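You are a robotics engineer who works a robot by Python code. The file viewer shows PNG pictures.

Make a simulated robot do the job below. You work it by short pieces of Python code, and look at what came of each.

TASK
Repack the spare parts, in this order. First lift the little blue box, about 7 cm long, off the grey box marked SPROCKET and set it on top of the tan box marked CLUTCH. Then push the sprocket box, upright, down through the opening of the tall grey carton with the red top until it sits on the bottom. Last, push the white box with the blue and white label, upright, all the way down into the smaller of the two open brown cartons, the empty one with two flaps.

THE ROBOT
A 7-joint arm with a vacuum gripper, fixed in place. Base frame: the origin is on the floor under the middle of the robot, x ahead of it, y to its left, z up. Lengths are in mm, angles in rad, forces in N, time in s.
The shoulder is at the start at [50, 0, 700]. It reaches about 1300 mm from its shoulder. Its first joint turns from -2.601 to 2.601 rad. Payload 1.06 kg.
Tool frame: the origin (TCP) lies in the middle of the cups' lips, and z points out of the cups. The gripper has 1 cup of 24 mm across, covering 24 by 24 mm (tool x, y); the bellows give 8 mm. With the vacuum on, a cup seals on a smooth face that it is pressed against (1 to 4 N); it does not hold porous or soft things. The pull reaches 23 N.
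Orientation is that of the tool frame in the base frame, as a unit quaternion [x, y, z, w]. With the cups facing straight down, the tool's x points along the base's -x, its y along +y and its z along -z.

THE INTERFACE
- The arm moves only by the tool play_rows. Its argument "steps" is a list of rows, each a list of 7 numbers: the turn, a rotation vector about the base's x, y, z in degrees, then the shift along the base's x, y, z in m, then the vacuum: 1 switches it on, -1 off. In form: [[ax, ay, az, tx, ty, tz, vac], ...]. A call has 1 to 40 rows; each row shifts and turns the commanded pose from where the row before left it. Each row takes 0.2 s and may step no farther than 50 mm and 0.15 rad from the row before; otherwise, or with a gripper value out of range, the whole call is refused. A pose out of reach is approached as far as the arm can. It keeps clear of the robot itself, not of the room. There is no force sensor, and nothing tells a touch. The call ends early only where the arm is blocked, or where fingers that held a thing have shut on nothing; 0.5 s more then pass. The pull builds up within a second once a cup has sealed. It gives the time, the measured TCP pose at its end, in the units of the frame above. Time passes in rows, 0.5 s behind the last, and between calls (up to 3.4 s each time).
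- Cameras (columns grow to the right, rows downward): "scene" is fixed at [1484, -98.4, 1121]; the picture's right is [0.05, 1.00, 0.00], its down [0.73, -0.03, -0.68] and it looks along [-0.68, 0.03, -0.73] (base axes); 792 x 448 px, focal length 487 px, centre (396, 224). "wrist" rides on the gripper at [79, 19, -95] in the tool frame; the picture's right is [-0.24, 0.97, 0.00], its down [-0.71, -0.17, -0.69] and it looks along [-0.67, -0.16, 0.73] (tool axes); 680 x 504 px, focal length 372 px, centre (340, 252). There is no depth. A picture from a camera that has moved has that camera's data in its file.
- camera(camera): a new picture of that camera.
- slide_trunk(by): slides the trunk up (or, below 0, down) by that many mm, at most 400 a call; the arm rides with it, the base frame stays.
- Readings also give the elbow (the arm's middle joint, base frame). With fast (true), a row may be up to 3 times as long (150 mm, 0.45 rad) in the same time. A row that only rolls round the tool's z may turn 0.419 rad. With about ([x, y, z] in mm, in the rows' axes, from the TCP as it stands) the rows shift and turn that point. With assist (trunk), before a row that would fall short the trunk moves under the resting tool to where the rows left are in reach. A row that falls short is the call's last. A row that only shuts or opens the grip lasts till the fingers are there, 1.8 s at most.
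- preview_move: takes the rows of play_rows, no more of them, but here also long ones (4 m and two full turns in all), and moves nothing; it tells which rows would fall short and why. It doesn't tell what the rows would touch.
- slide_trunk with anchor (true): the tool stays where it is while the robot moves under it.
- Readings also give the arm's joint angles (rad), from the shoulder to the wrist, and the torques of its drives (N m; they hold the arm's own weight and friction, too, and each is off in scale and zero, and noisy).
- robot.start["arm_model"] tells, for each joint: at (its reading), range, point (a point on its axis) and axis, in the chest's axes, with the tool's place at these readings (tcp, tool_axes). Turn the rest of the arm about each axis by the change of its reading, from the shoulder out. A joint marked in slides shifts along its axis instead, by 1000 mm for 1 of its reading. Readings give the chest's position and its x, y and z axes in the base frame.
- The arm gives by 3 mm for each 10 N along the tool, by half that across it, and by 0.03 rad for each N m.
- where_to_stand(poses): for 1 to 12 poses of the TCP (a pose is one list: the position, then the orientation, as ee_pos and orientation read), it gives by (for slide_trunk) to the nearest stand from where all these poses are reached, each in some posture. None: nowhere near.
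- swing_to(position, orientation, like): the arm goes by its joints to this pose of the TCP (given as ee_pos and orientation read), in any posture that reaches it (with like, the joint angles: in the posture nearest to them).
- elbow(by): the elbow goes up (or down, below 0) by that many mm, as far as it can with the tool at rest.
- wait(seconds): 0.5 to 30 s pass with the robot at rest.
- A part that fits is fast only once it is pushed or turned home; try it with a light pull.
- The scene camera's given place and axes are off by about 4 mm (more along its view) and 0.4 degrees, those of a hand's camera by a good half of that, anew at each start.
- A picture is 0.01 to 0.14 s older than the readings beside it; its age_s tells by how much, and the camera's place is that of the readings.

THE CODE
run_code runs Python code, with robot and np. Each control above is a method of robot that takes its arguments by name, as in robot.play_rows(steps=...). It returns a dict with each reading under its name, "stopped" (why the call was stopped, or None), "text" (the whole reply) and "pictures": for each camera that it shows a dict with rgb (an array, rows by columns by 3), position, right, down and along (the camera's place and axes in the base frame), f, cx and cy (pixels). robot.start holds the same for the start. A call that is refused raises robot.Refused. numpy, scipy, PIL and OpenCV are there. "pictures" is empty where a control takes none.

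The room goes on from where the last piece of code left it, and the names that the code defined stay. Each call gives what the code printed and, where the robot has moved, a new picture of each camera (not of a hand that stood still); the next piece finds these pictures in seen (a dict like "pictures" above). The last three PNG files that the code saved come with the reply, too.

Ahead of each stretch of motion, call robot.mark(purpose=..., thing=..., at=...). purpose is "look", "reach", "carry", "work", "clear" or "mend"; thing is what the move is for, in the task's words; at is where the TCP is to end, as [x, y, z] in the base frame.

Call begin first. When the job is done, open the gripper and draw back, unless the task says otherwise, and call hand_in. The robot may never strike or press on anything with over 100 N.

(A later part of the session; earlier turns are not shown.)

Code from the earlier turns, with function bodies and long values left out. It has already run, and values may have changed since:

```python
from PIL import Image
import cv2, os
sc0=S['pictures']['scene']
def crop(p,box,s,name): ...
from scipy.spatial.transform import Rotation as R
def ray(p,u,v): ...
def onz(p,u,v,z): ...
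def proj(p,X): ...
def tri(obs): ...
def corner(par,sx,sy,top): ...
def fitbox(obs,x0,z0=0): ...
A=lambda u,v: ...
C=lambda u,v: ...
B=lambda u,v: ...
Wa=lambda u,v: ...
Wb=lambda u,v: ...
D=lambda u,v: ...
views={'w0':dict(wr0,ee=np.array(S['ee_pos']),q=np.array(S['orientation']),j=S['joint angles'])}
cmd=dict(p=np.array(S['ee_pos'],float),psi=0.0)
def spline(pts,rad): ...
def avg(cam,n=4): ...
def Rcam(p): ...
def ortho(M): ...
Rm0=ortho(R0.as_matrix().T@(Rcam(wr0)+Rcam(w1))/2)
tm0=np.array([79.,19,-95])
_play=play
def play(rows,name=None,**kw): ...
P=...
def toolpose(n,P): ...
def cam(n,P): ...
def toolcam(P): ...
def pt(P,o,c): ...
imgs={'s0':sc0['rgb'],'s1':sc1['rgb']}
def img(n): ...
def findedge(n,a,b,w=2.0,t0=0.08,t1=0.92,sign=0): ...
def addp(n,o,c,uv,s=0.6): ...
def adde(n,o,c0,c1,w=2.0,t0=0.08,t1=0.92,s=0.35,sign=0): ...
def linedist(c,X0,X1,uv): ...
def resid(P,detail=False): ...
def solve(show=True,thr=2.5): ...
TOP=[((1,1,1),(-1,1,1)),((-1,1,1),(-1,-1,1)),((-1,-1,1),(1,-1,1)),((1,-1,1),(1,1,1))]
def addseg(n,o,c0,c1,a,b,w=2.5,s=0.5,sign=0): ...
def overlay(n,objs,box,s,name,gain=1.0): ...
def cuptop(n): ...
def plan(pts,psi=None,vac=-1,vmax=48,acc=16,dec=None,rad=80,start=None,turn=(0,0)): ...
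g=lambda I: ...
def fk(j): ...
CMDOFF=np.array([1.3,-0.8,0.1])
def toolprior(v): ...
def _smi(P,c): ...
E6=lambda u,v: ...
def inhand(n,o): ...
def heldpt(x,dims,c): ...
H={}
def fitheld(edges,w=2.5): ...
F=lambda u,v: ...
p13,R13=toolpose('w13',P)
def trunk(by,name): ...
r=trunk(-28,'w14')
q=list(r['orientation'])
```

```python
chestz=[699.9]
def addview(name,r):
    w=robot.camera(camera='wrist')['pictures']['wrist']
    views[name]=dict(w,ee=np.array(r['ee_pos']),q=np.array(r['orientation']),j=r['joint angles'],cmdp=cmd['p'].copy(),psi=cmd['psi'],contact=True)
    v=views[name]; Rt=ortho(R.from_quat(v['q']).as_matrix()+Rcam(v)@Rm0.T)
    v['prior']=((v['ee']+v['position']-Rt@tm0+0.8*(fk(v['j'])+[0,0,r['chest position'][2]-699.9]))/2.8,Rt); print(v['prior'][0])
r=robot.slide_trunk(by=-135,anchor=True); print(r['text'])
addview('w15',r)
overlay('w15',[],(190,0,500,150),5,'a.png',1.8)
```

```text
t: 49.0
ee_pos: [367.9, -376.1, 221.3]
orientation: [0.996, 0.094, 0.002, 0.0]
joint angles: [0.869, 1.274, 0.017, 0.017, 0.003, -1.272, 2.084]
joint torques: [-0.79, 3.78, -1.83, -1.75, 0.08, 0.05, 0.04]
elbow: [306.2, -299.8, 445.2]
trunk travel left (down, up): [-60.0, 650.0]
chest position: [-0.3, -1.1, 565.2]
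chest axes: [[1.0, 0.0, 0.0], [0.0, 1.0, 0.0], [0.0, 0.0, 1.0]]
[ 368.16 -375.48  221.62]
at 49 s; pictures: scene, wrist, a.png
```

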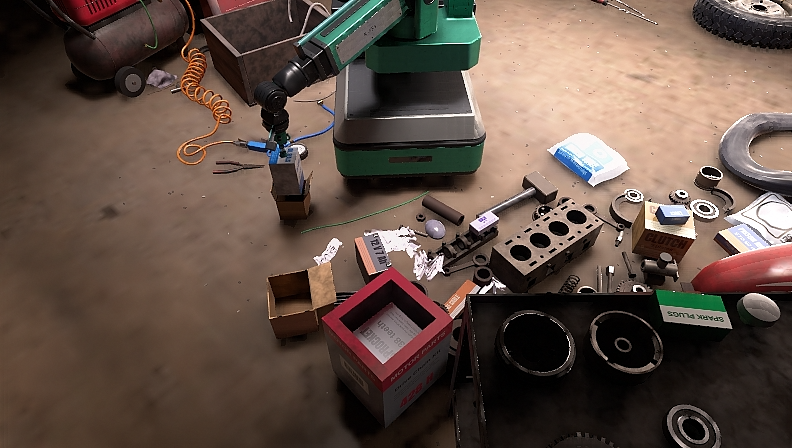

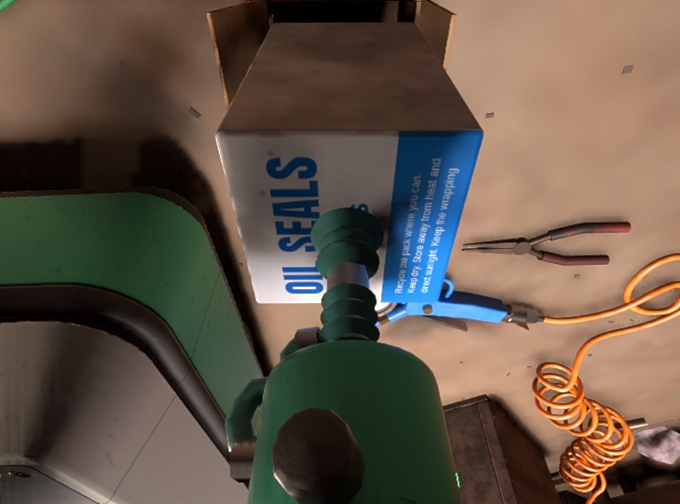

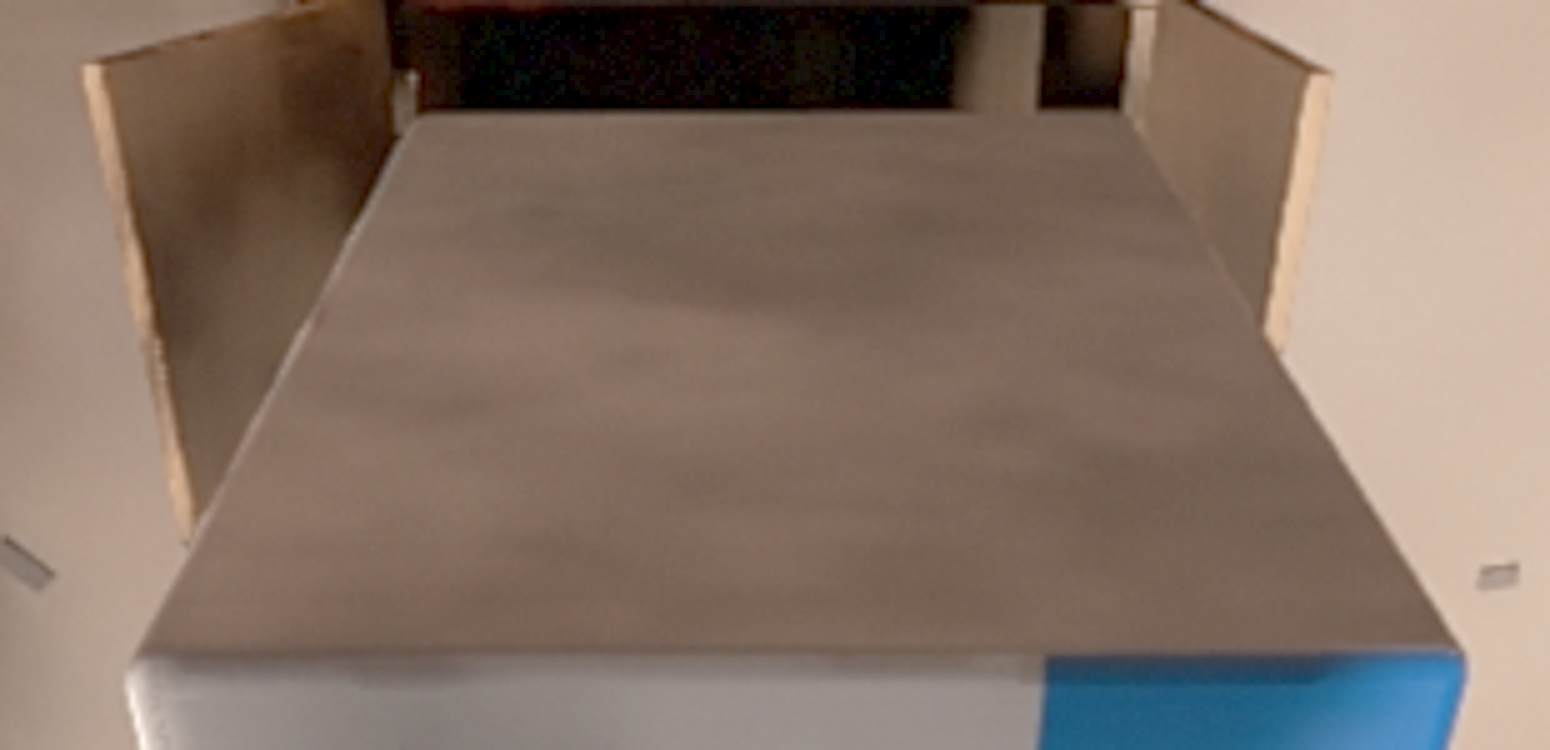

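```python
cmd['p']=views['w15']['prior'][0]-CMDOFF
pv=robot.preview_move(steps=plan([cmd['p']+[0,-0.3,-106]],vac=1))['text']; print(pv)
assert pv.startswith('every')
rows=plan([cmd['p']+[-0.5,-0.3,-27]],vac=1,vmax=6,acc=4,dec=4)
r=_play(rows); addview('w16',r)
overlay('w16',[],(190,0,500,150),5,'a.png',1.8)
imgs['s16']=robot.camera(camera='scene')['pictures']['scene']['rgb']; overlay('s16',['sm'],(255,135,335,230),11,'b.png',1.4)
```

```text
every row is in reach
6 rows; t 50.7 stopped None cmd [ 366.36 -374.98  194.52] -169.13 meas [369.1, -376.7, 195.5] [-169.22    0.23    0.02] 
  j [0.869, 1.225, 0.021, 0.021, 0.003, -1.223, 2.084] tq [-1.0, 4.62, -3.03, -2.24, 0.11, -0.1, -0.01] chest [-0.3, -1.1, 565.2]
[ 368.52 -376.11  195.28]
at 51 s; pictures: scene, wrist, a.png, b.png
```

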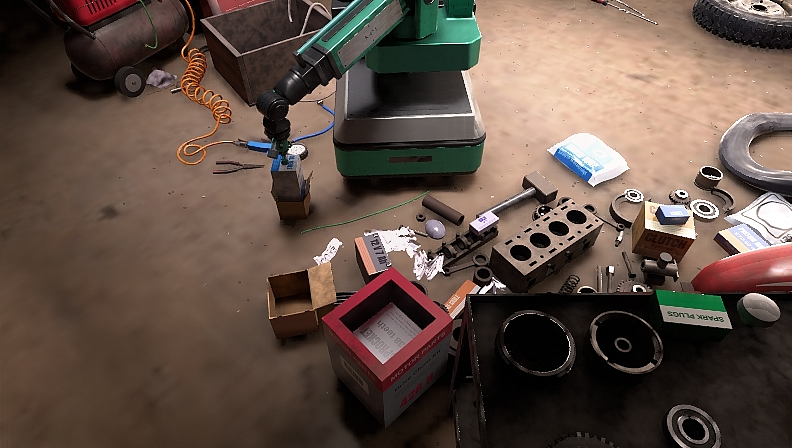

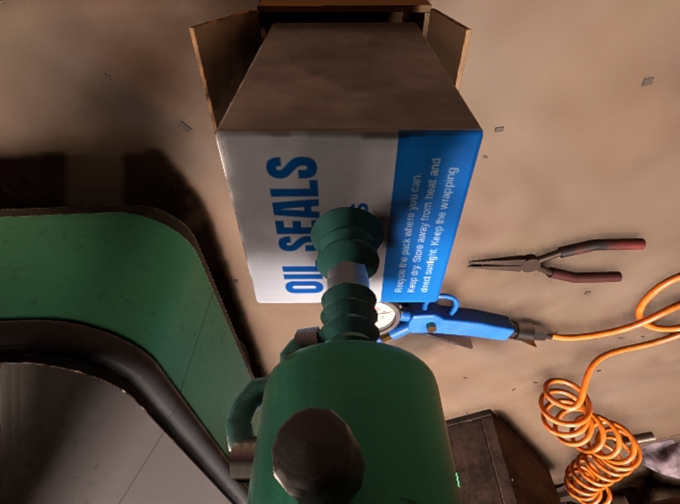

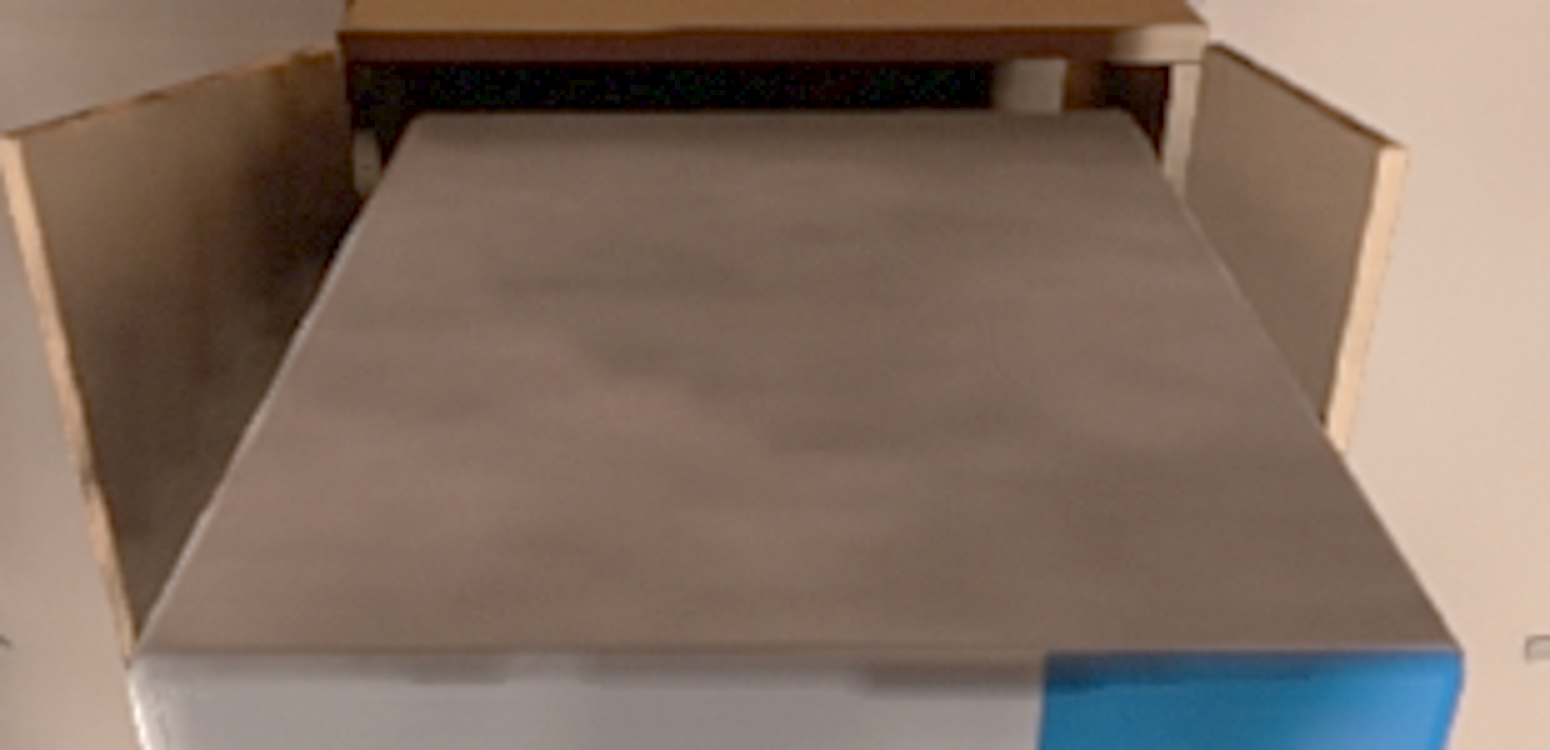

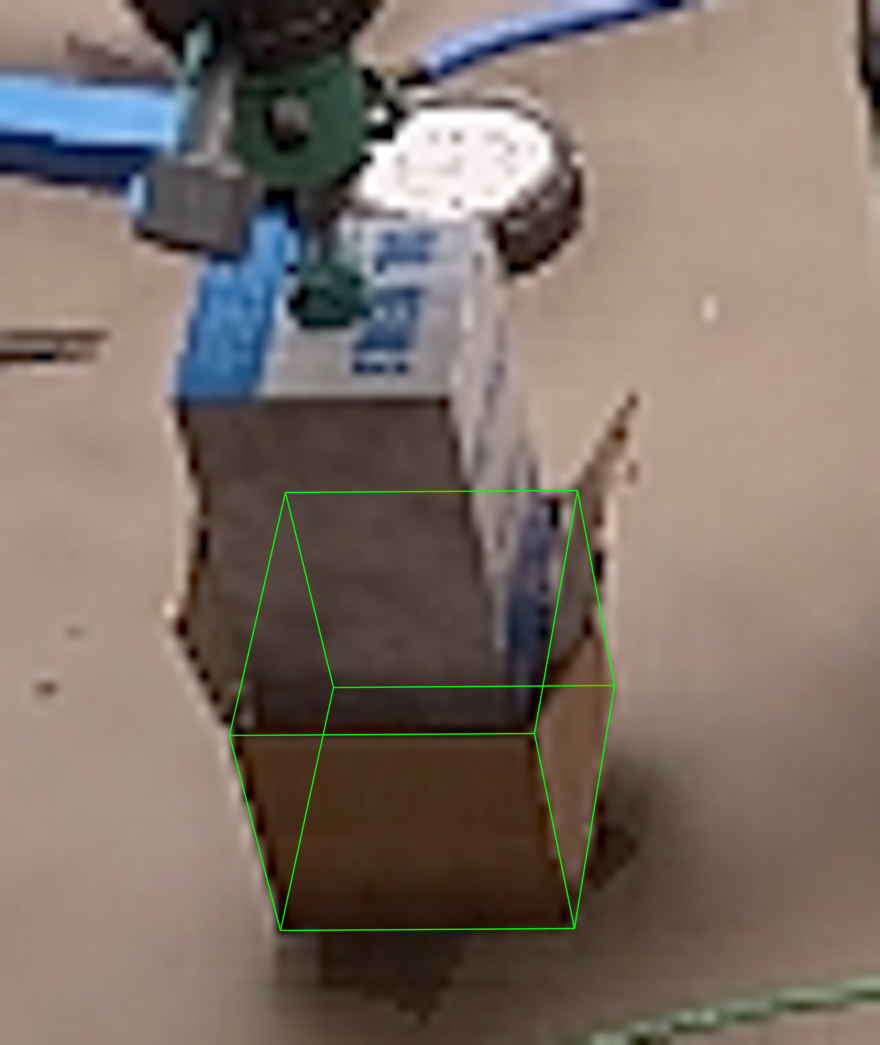

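```python
print(cuptop('w16'))
rows=plan([cmd['p']+[-1.2,0.2,-72.3]],vac=1,vmax=14,acc=6,dec=4)
pv=robot.preview_move(steps=rows)['text']; print(pv); assert pv.startswith('every')
r=_play(rows); addview('w17',r); print(cuptop('w17'))
imgs['s17']=robot.camera(camera='scene')['pictures']['scene']['rgb']
p17,R17=toolpose('w17',P)
H['x']=np.r_[p17+R17@np.array([.25,.1,0]),-2.7,0,0]
fitheld([('w17',*TOP[0]),('w17',*TOP[2]),('w17',*TOP[1],.02,.98),('w17',*TOP[3]),('w17',(1,1,1),(1,1,0),.05,.45),('w17',(1,-1,1),(1,-1,0),.05,.45)])
overlay('w17',['held','smi'],(130,0,560,330),3,'a.png',1.6); overlay('s17',['sm','held'],(255,135,335,230),11,'b.png',1.4)
```

```text
207.91174981427918
every row is in reach
8 rows; t 52.6 stopped None cmd [ 365.16 -374.78  122.22] -169.13 meas [366.7, -376.0, 124.9] [-169.22    0.22    0.14] 
  j [0.871, 1.105, 0.035, 0.035, 0.002, -1.103, 2.082] tq [0.0, -0.13, -0.77, 1.24, 0.0, -0.02, -0.03] chest [-0.4, -1.0, 565.4]
[ 366.85 -375.97  125.67]
207.2285092781497
held [ 366.68 -376.14  124.74   -2.54    0.28    0.06] res [ 1.04 -0.23  0.16  1.15  0.14 -0.61  0.01  0.86  0.12  0.26 -0.5  -0.32] bottom [ 366.09 -375.98    1.44]
at 53 s; pictures: scene, wrist, a.png, b.png
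```

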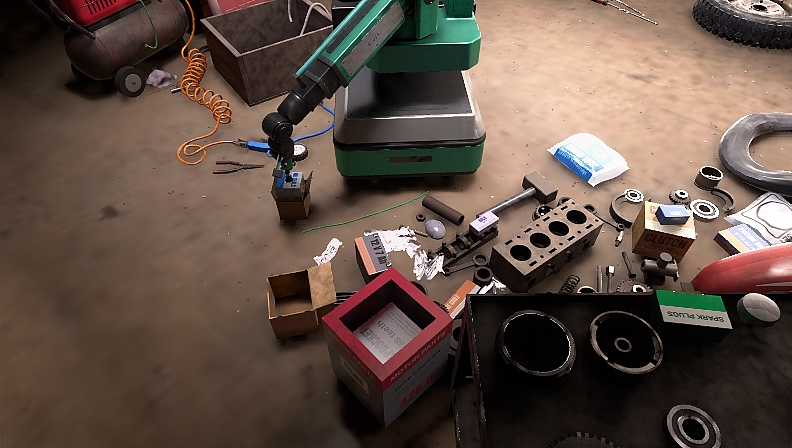

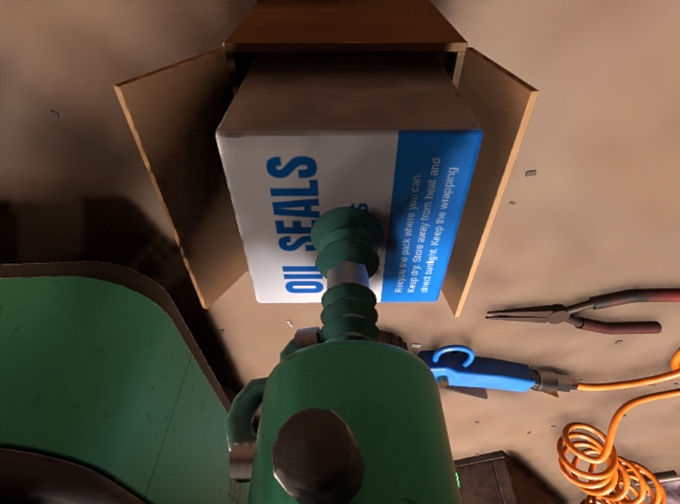

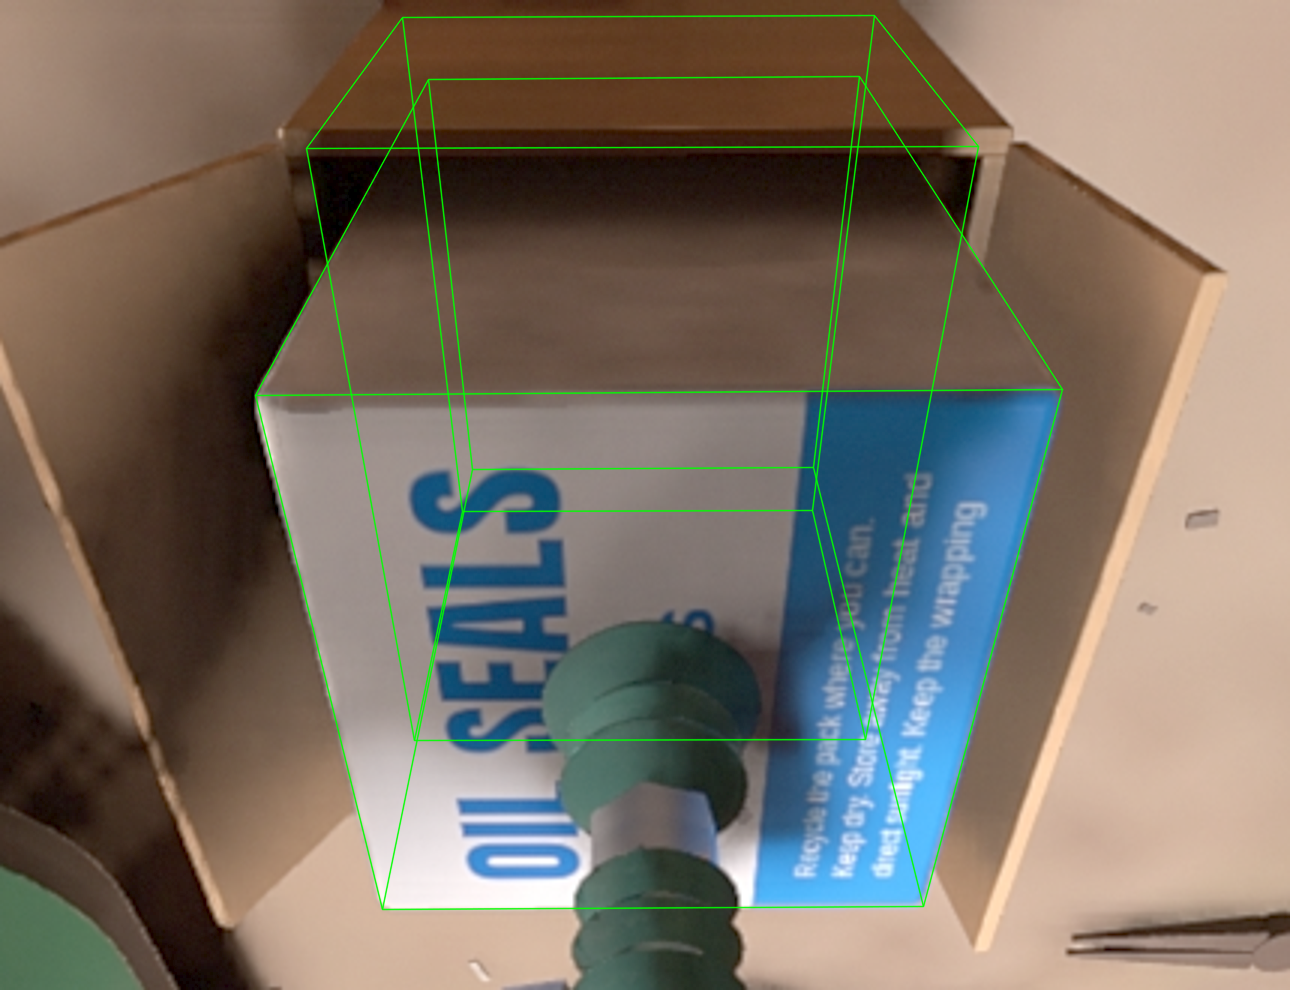

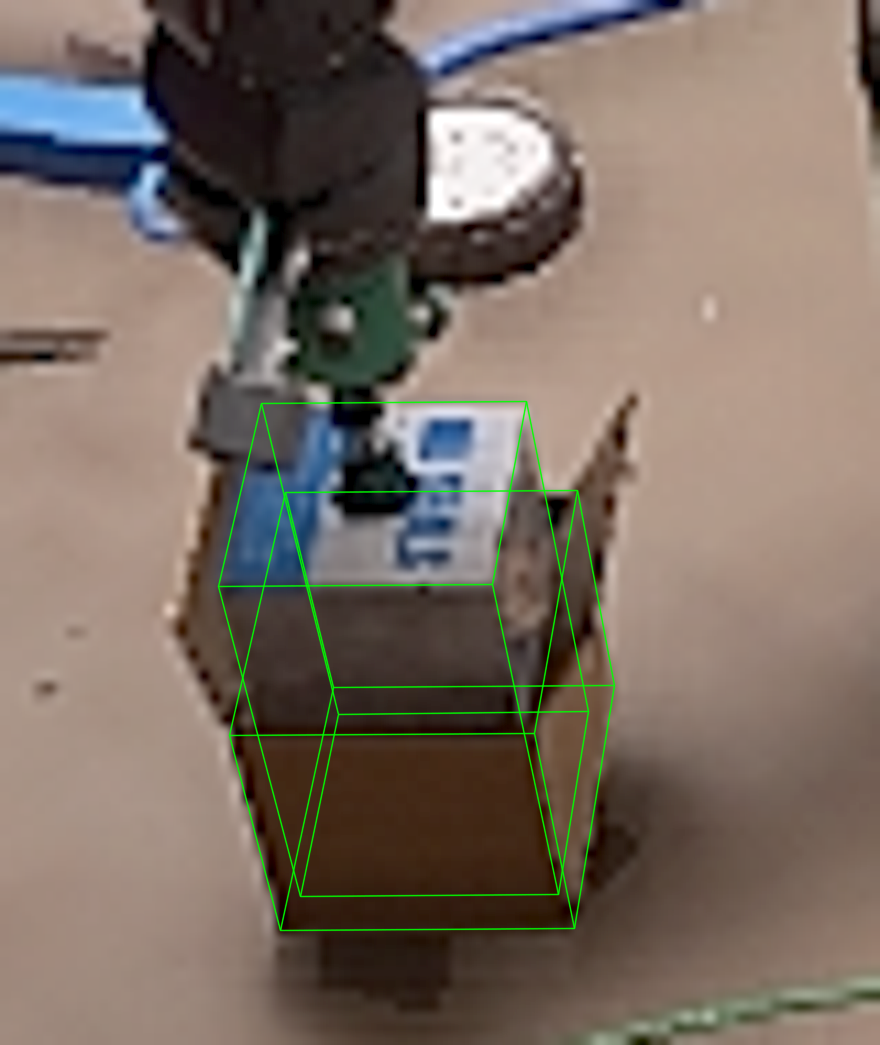

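```python
end=cmd['p']+[25,0,135]
rows=[[0,0,0,0,0,0,-1]]*3+plan([cmd['p']+[0,0,60],end],acc=9,dec=14,rad=30)
pv=robot.preview_move(steps=rows)['text']; print(pv); assert pv.startswith('every')
robot.mark(purpose='clear',thing='white box with the blue and white label',at=[float(x) for x in end+CMDOFF])
r=_play(rows); addview('w18',r)
imgs['s18']=avg('scene',2)['rgb']
overlay('w18',['held','sm'],(200,0,500,240),4,'a.png',1.5)
Image.fromarray(np.vstack([sc0['rgb'],imgs['s18']])).resize((1584,1792),Image.BICUBIC).save('b.png')
overlay('s18',['sm','red','clu'],(250,150,720,440),3,'c.png',1.4)
```

```text
every row is in reach
10 rows; t 55.5 stopped None cmd [ 390.16 -374.78  257.22] -169.13 meas [391.5, -376.6, 257.8] [-169.33    0.33    0.15] 
  j [0.834, 1.349, 0.021, 0.019, 0.002, -1.347, 2.119] tq [-0.56, 15.42, -5.53, -6.48, 0.15, 0.05, -0.04] chest [-0.3, -1.1, 565.2]
[ 391.59 -376.11  258.16]
noise 0.7553065929955842 [array([1484. ,  -98.4, 1121. ]), array([1484. ,  -98.4, 1121. ])]
at 56 s; pictures: scene, wrist, a.png, b.png, c.png
```

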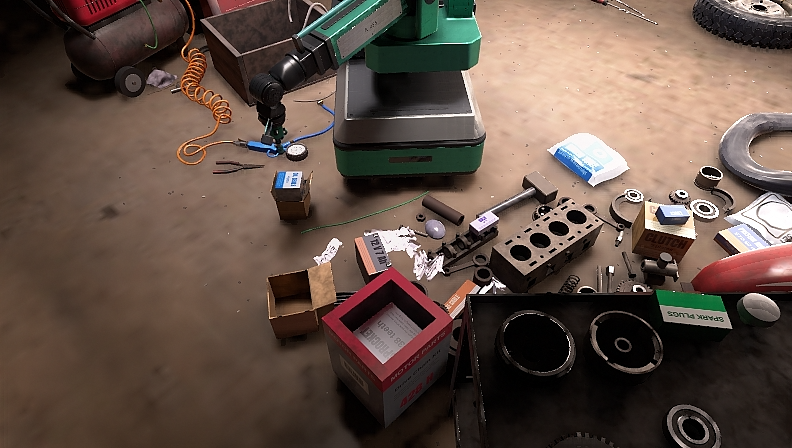

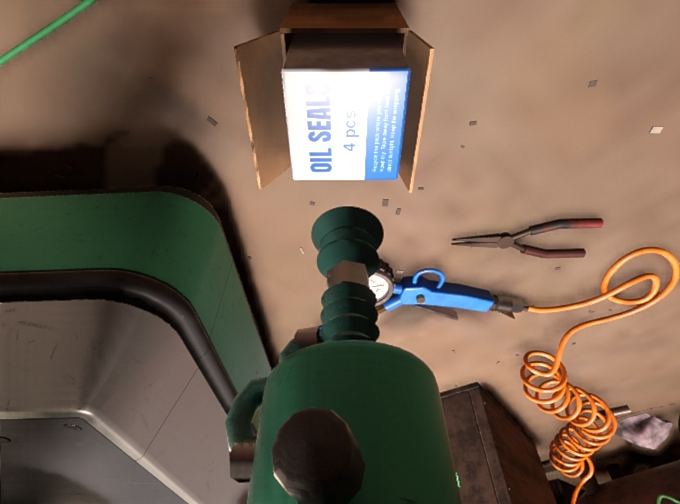

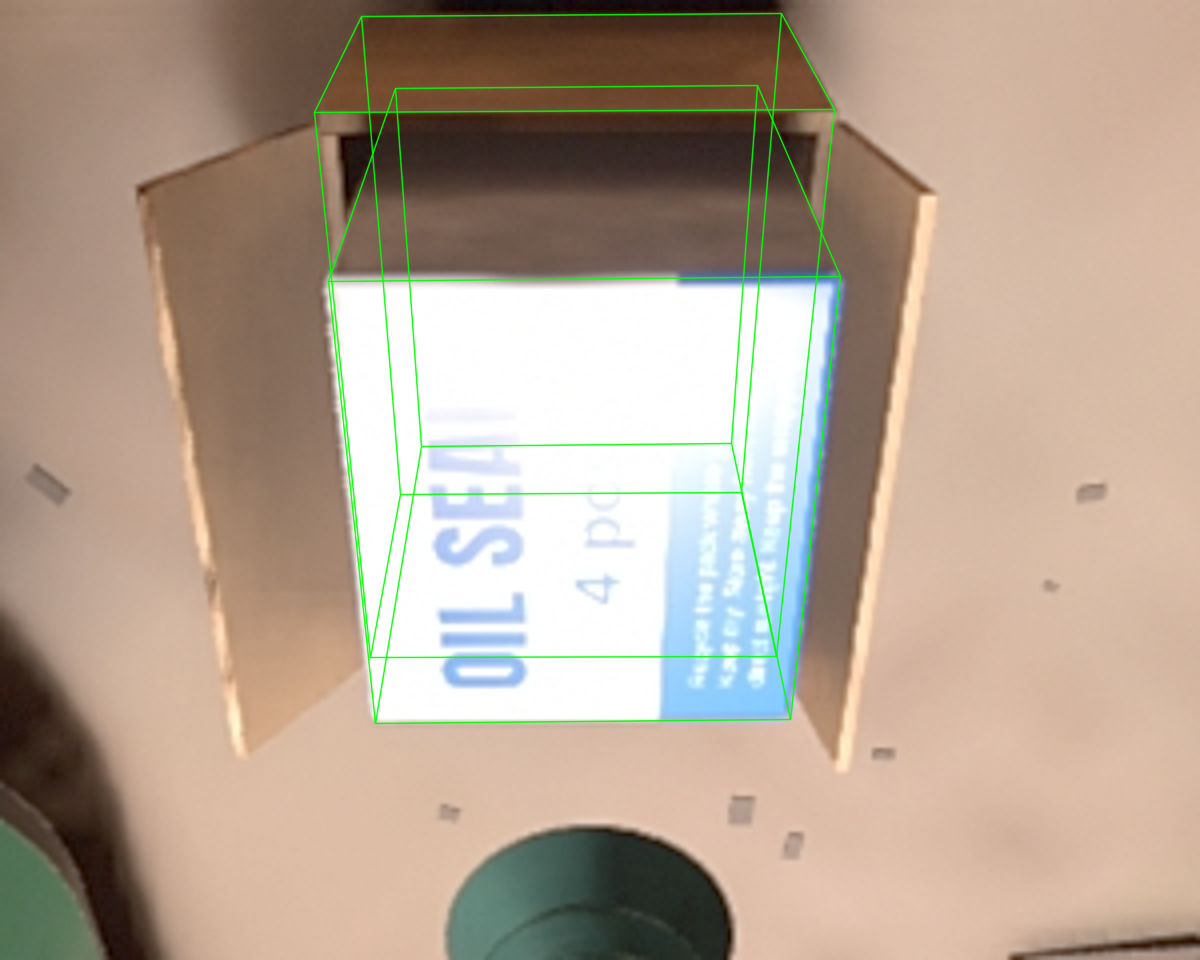

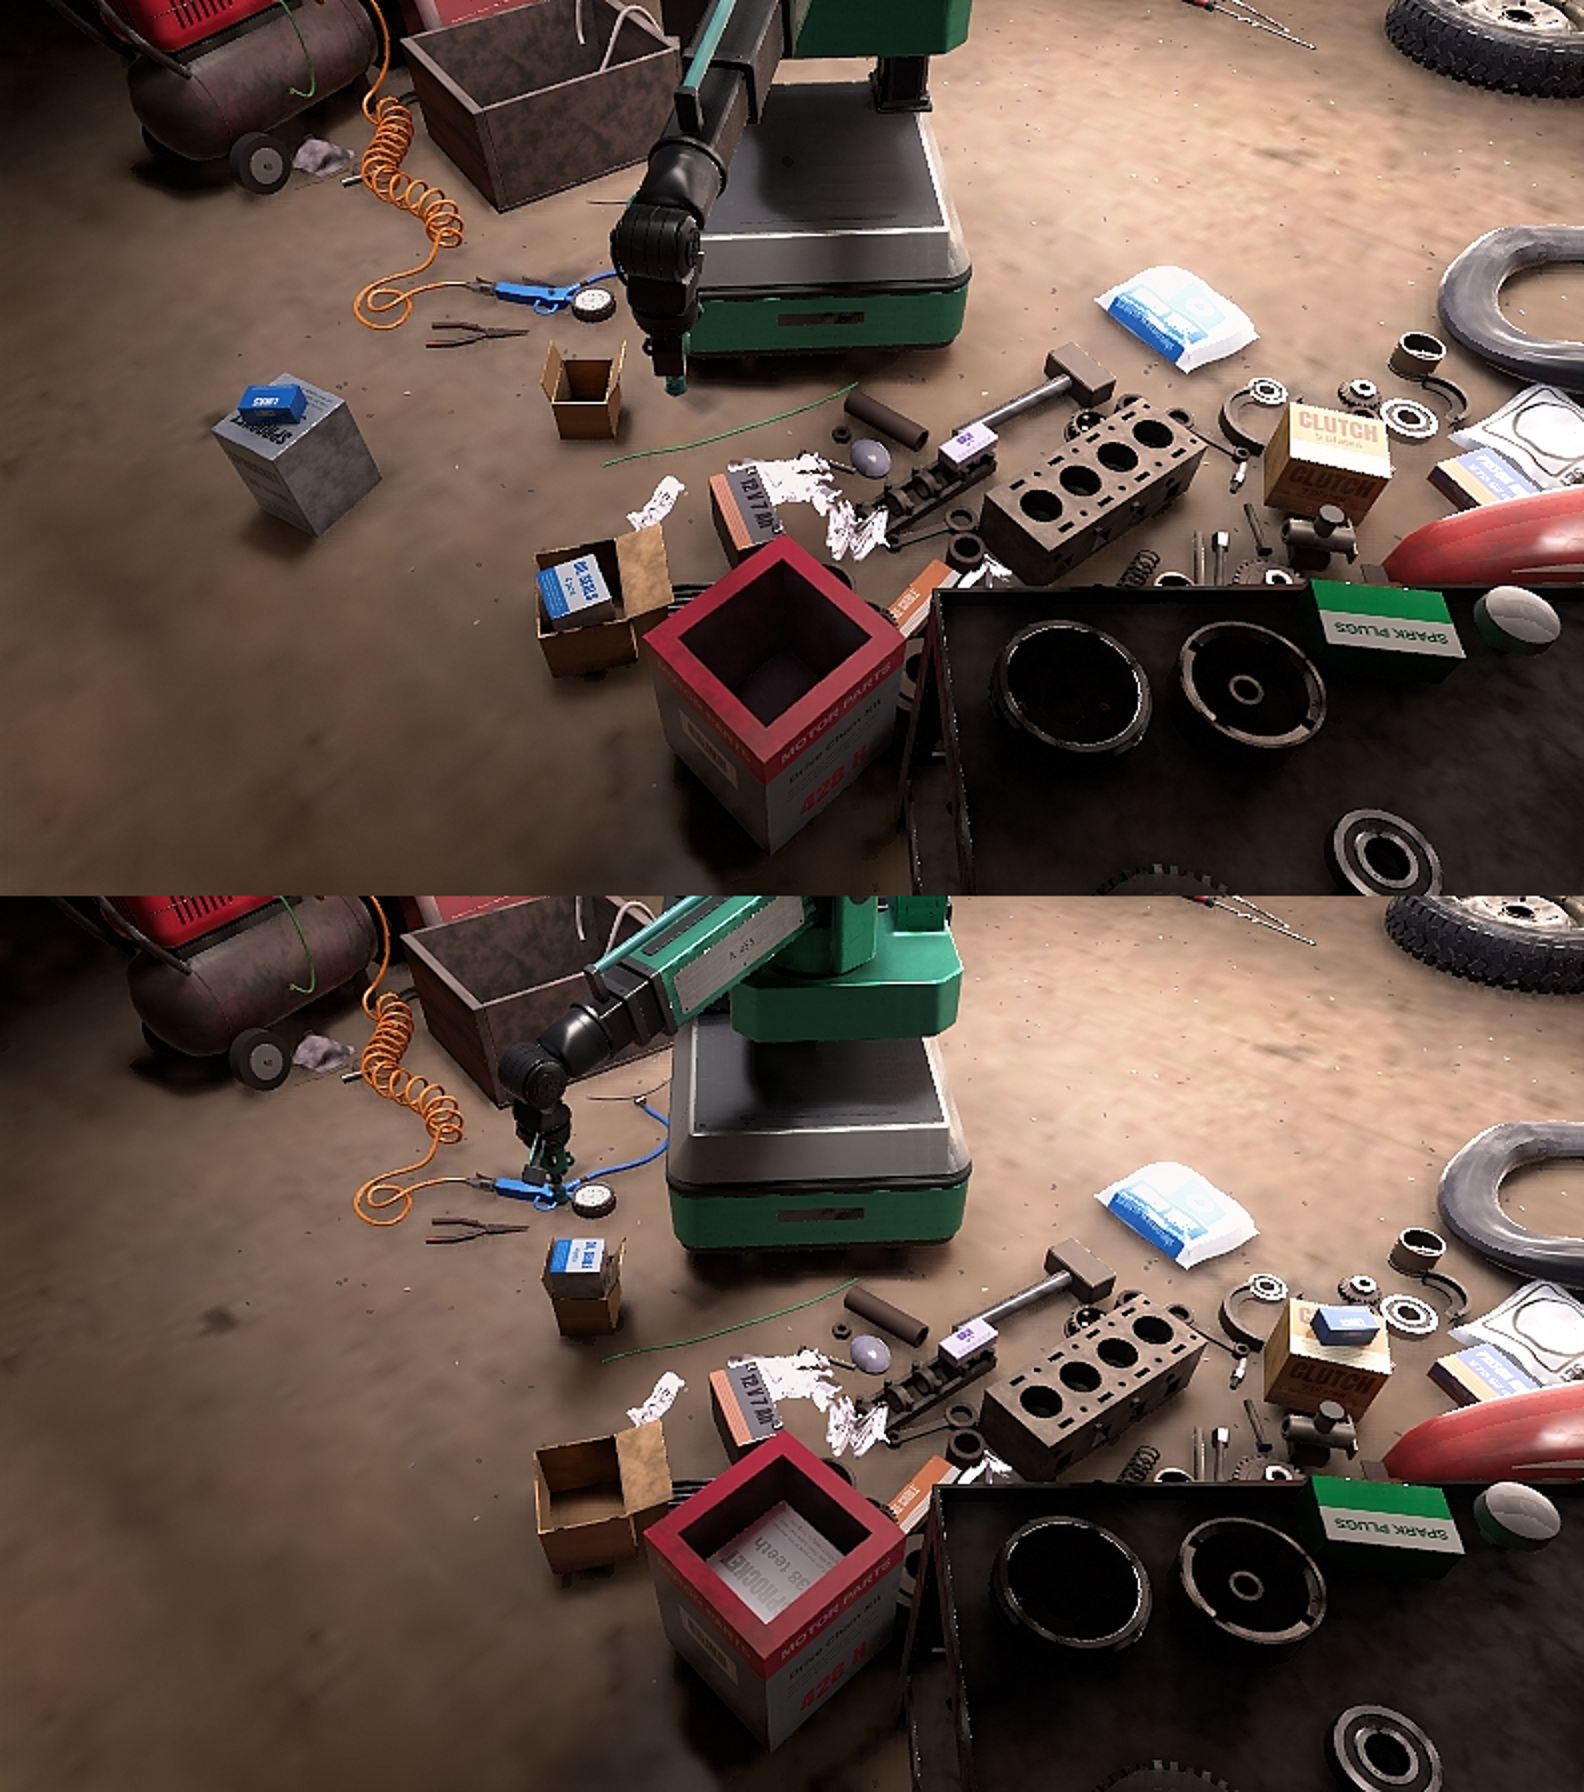

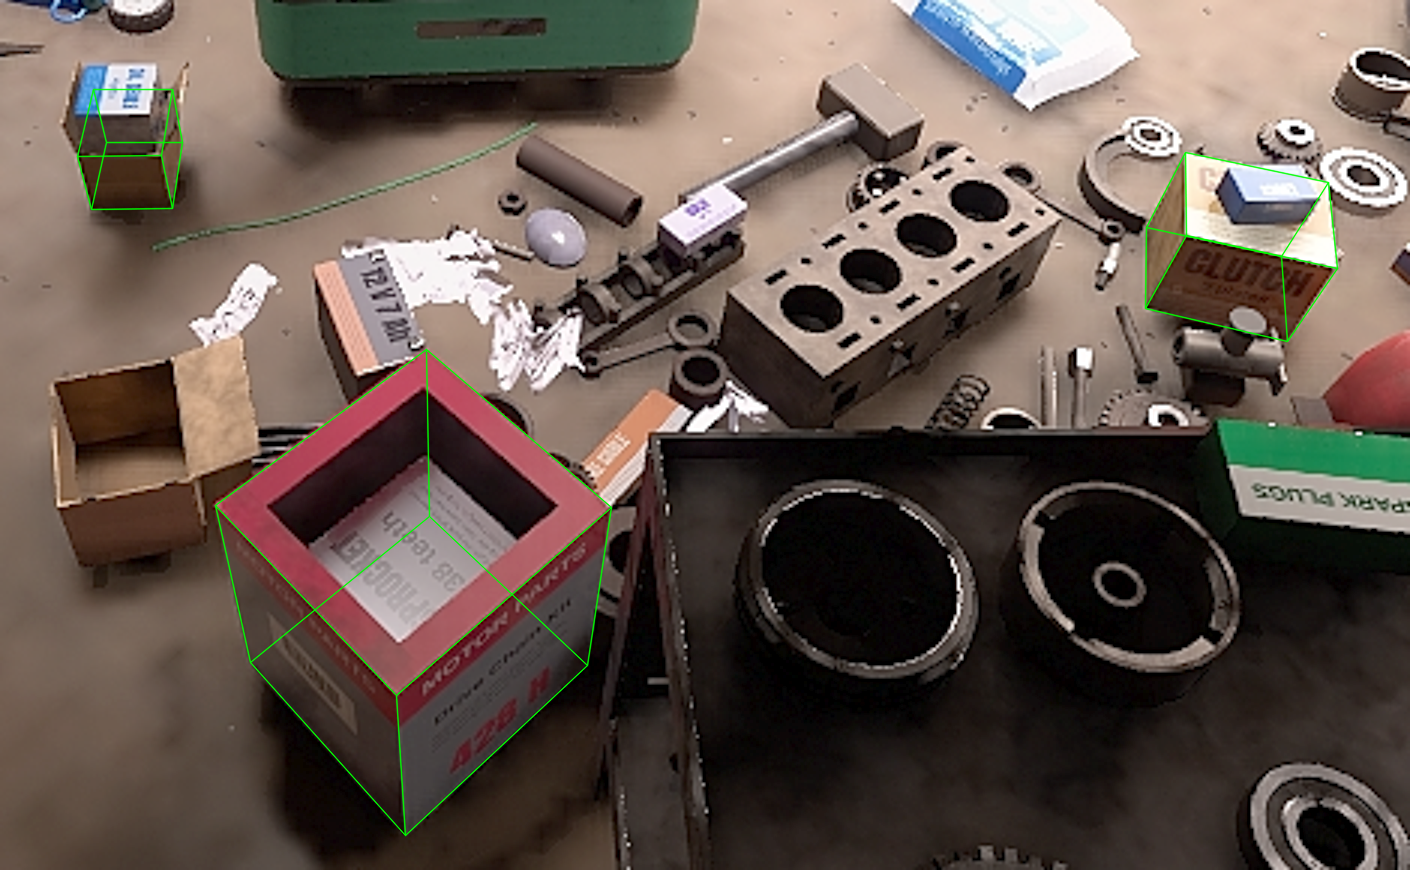

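```python
ims=[np.array(Image.fromarray(imgs[n]).crop((260,255,345,345)).resize((680,720),Image.BICUBIC)) for n in('s6','s18')]
Image.fromarray(np.hstack(ims)).save('a.png')
c=cam('s',P)
for nm,a,b,z in[('back rim',(269,276.3),(300,270.3),100),('left rim',(267,279),(267.5,286),100),('flap',(331,264),(336,292),117)]:
    e=[findedge(n,a,b,2.5,0,1) for n in('s6','s18')]
    print(nm,[onz(c,*e[1][0][i],z)-onz(c,*e[0][0][i],z) for i in(0,1)])
```

```text
back rim [array([-0.64, -0.18,  0.  ]), array([0.98, 0.23, 0.  ])]
left rim [array([ 0.02, -0.51,  0.  ]), array([-0.02,  0.51,  0.  ])]
flap [array([0., 0., 0.]), array([0., 0., 0.])]
at 56 s; pictures: a.png
```

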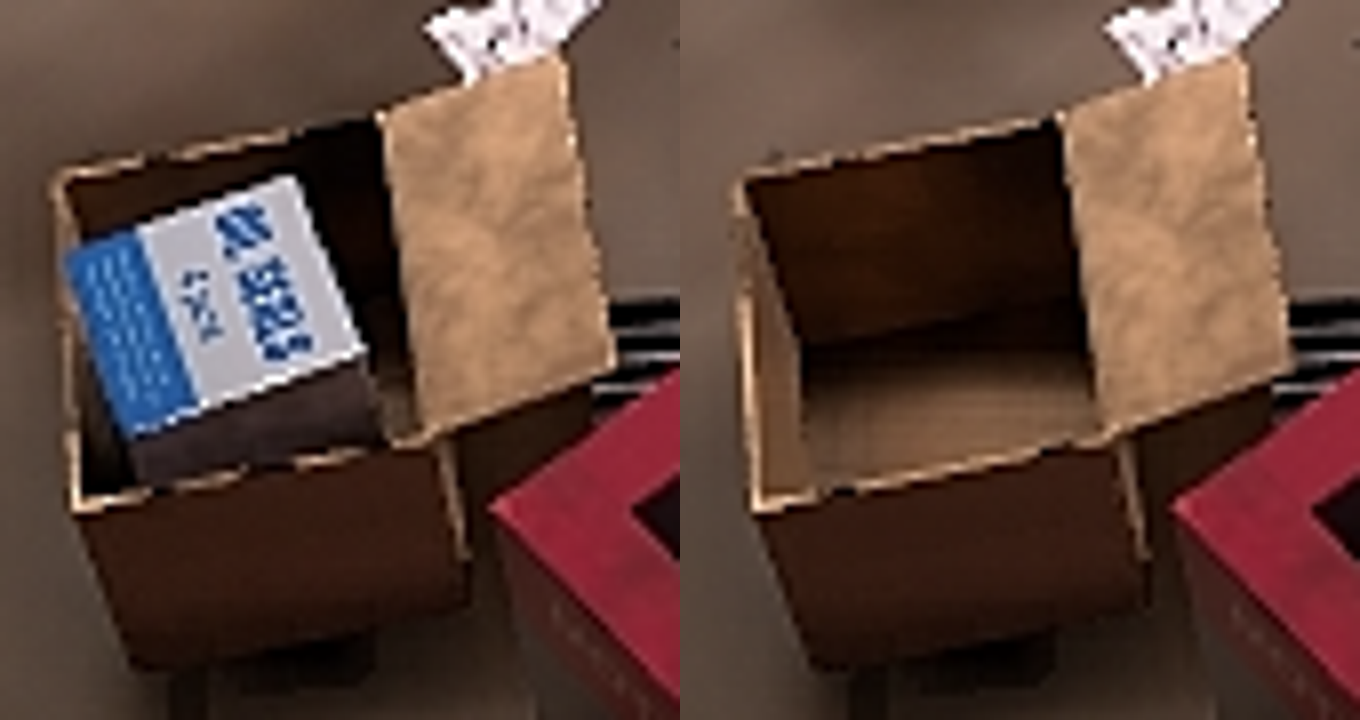

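Request:
hand_in()

```text
Handed in.
```

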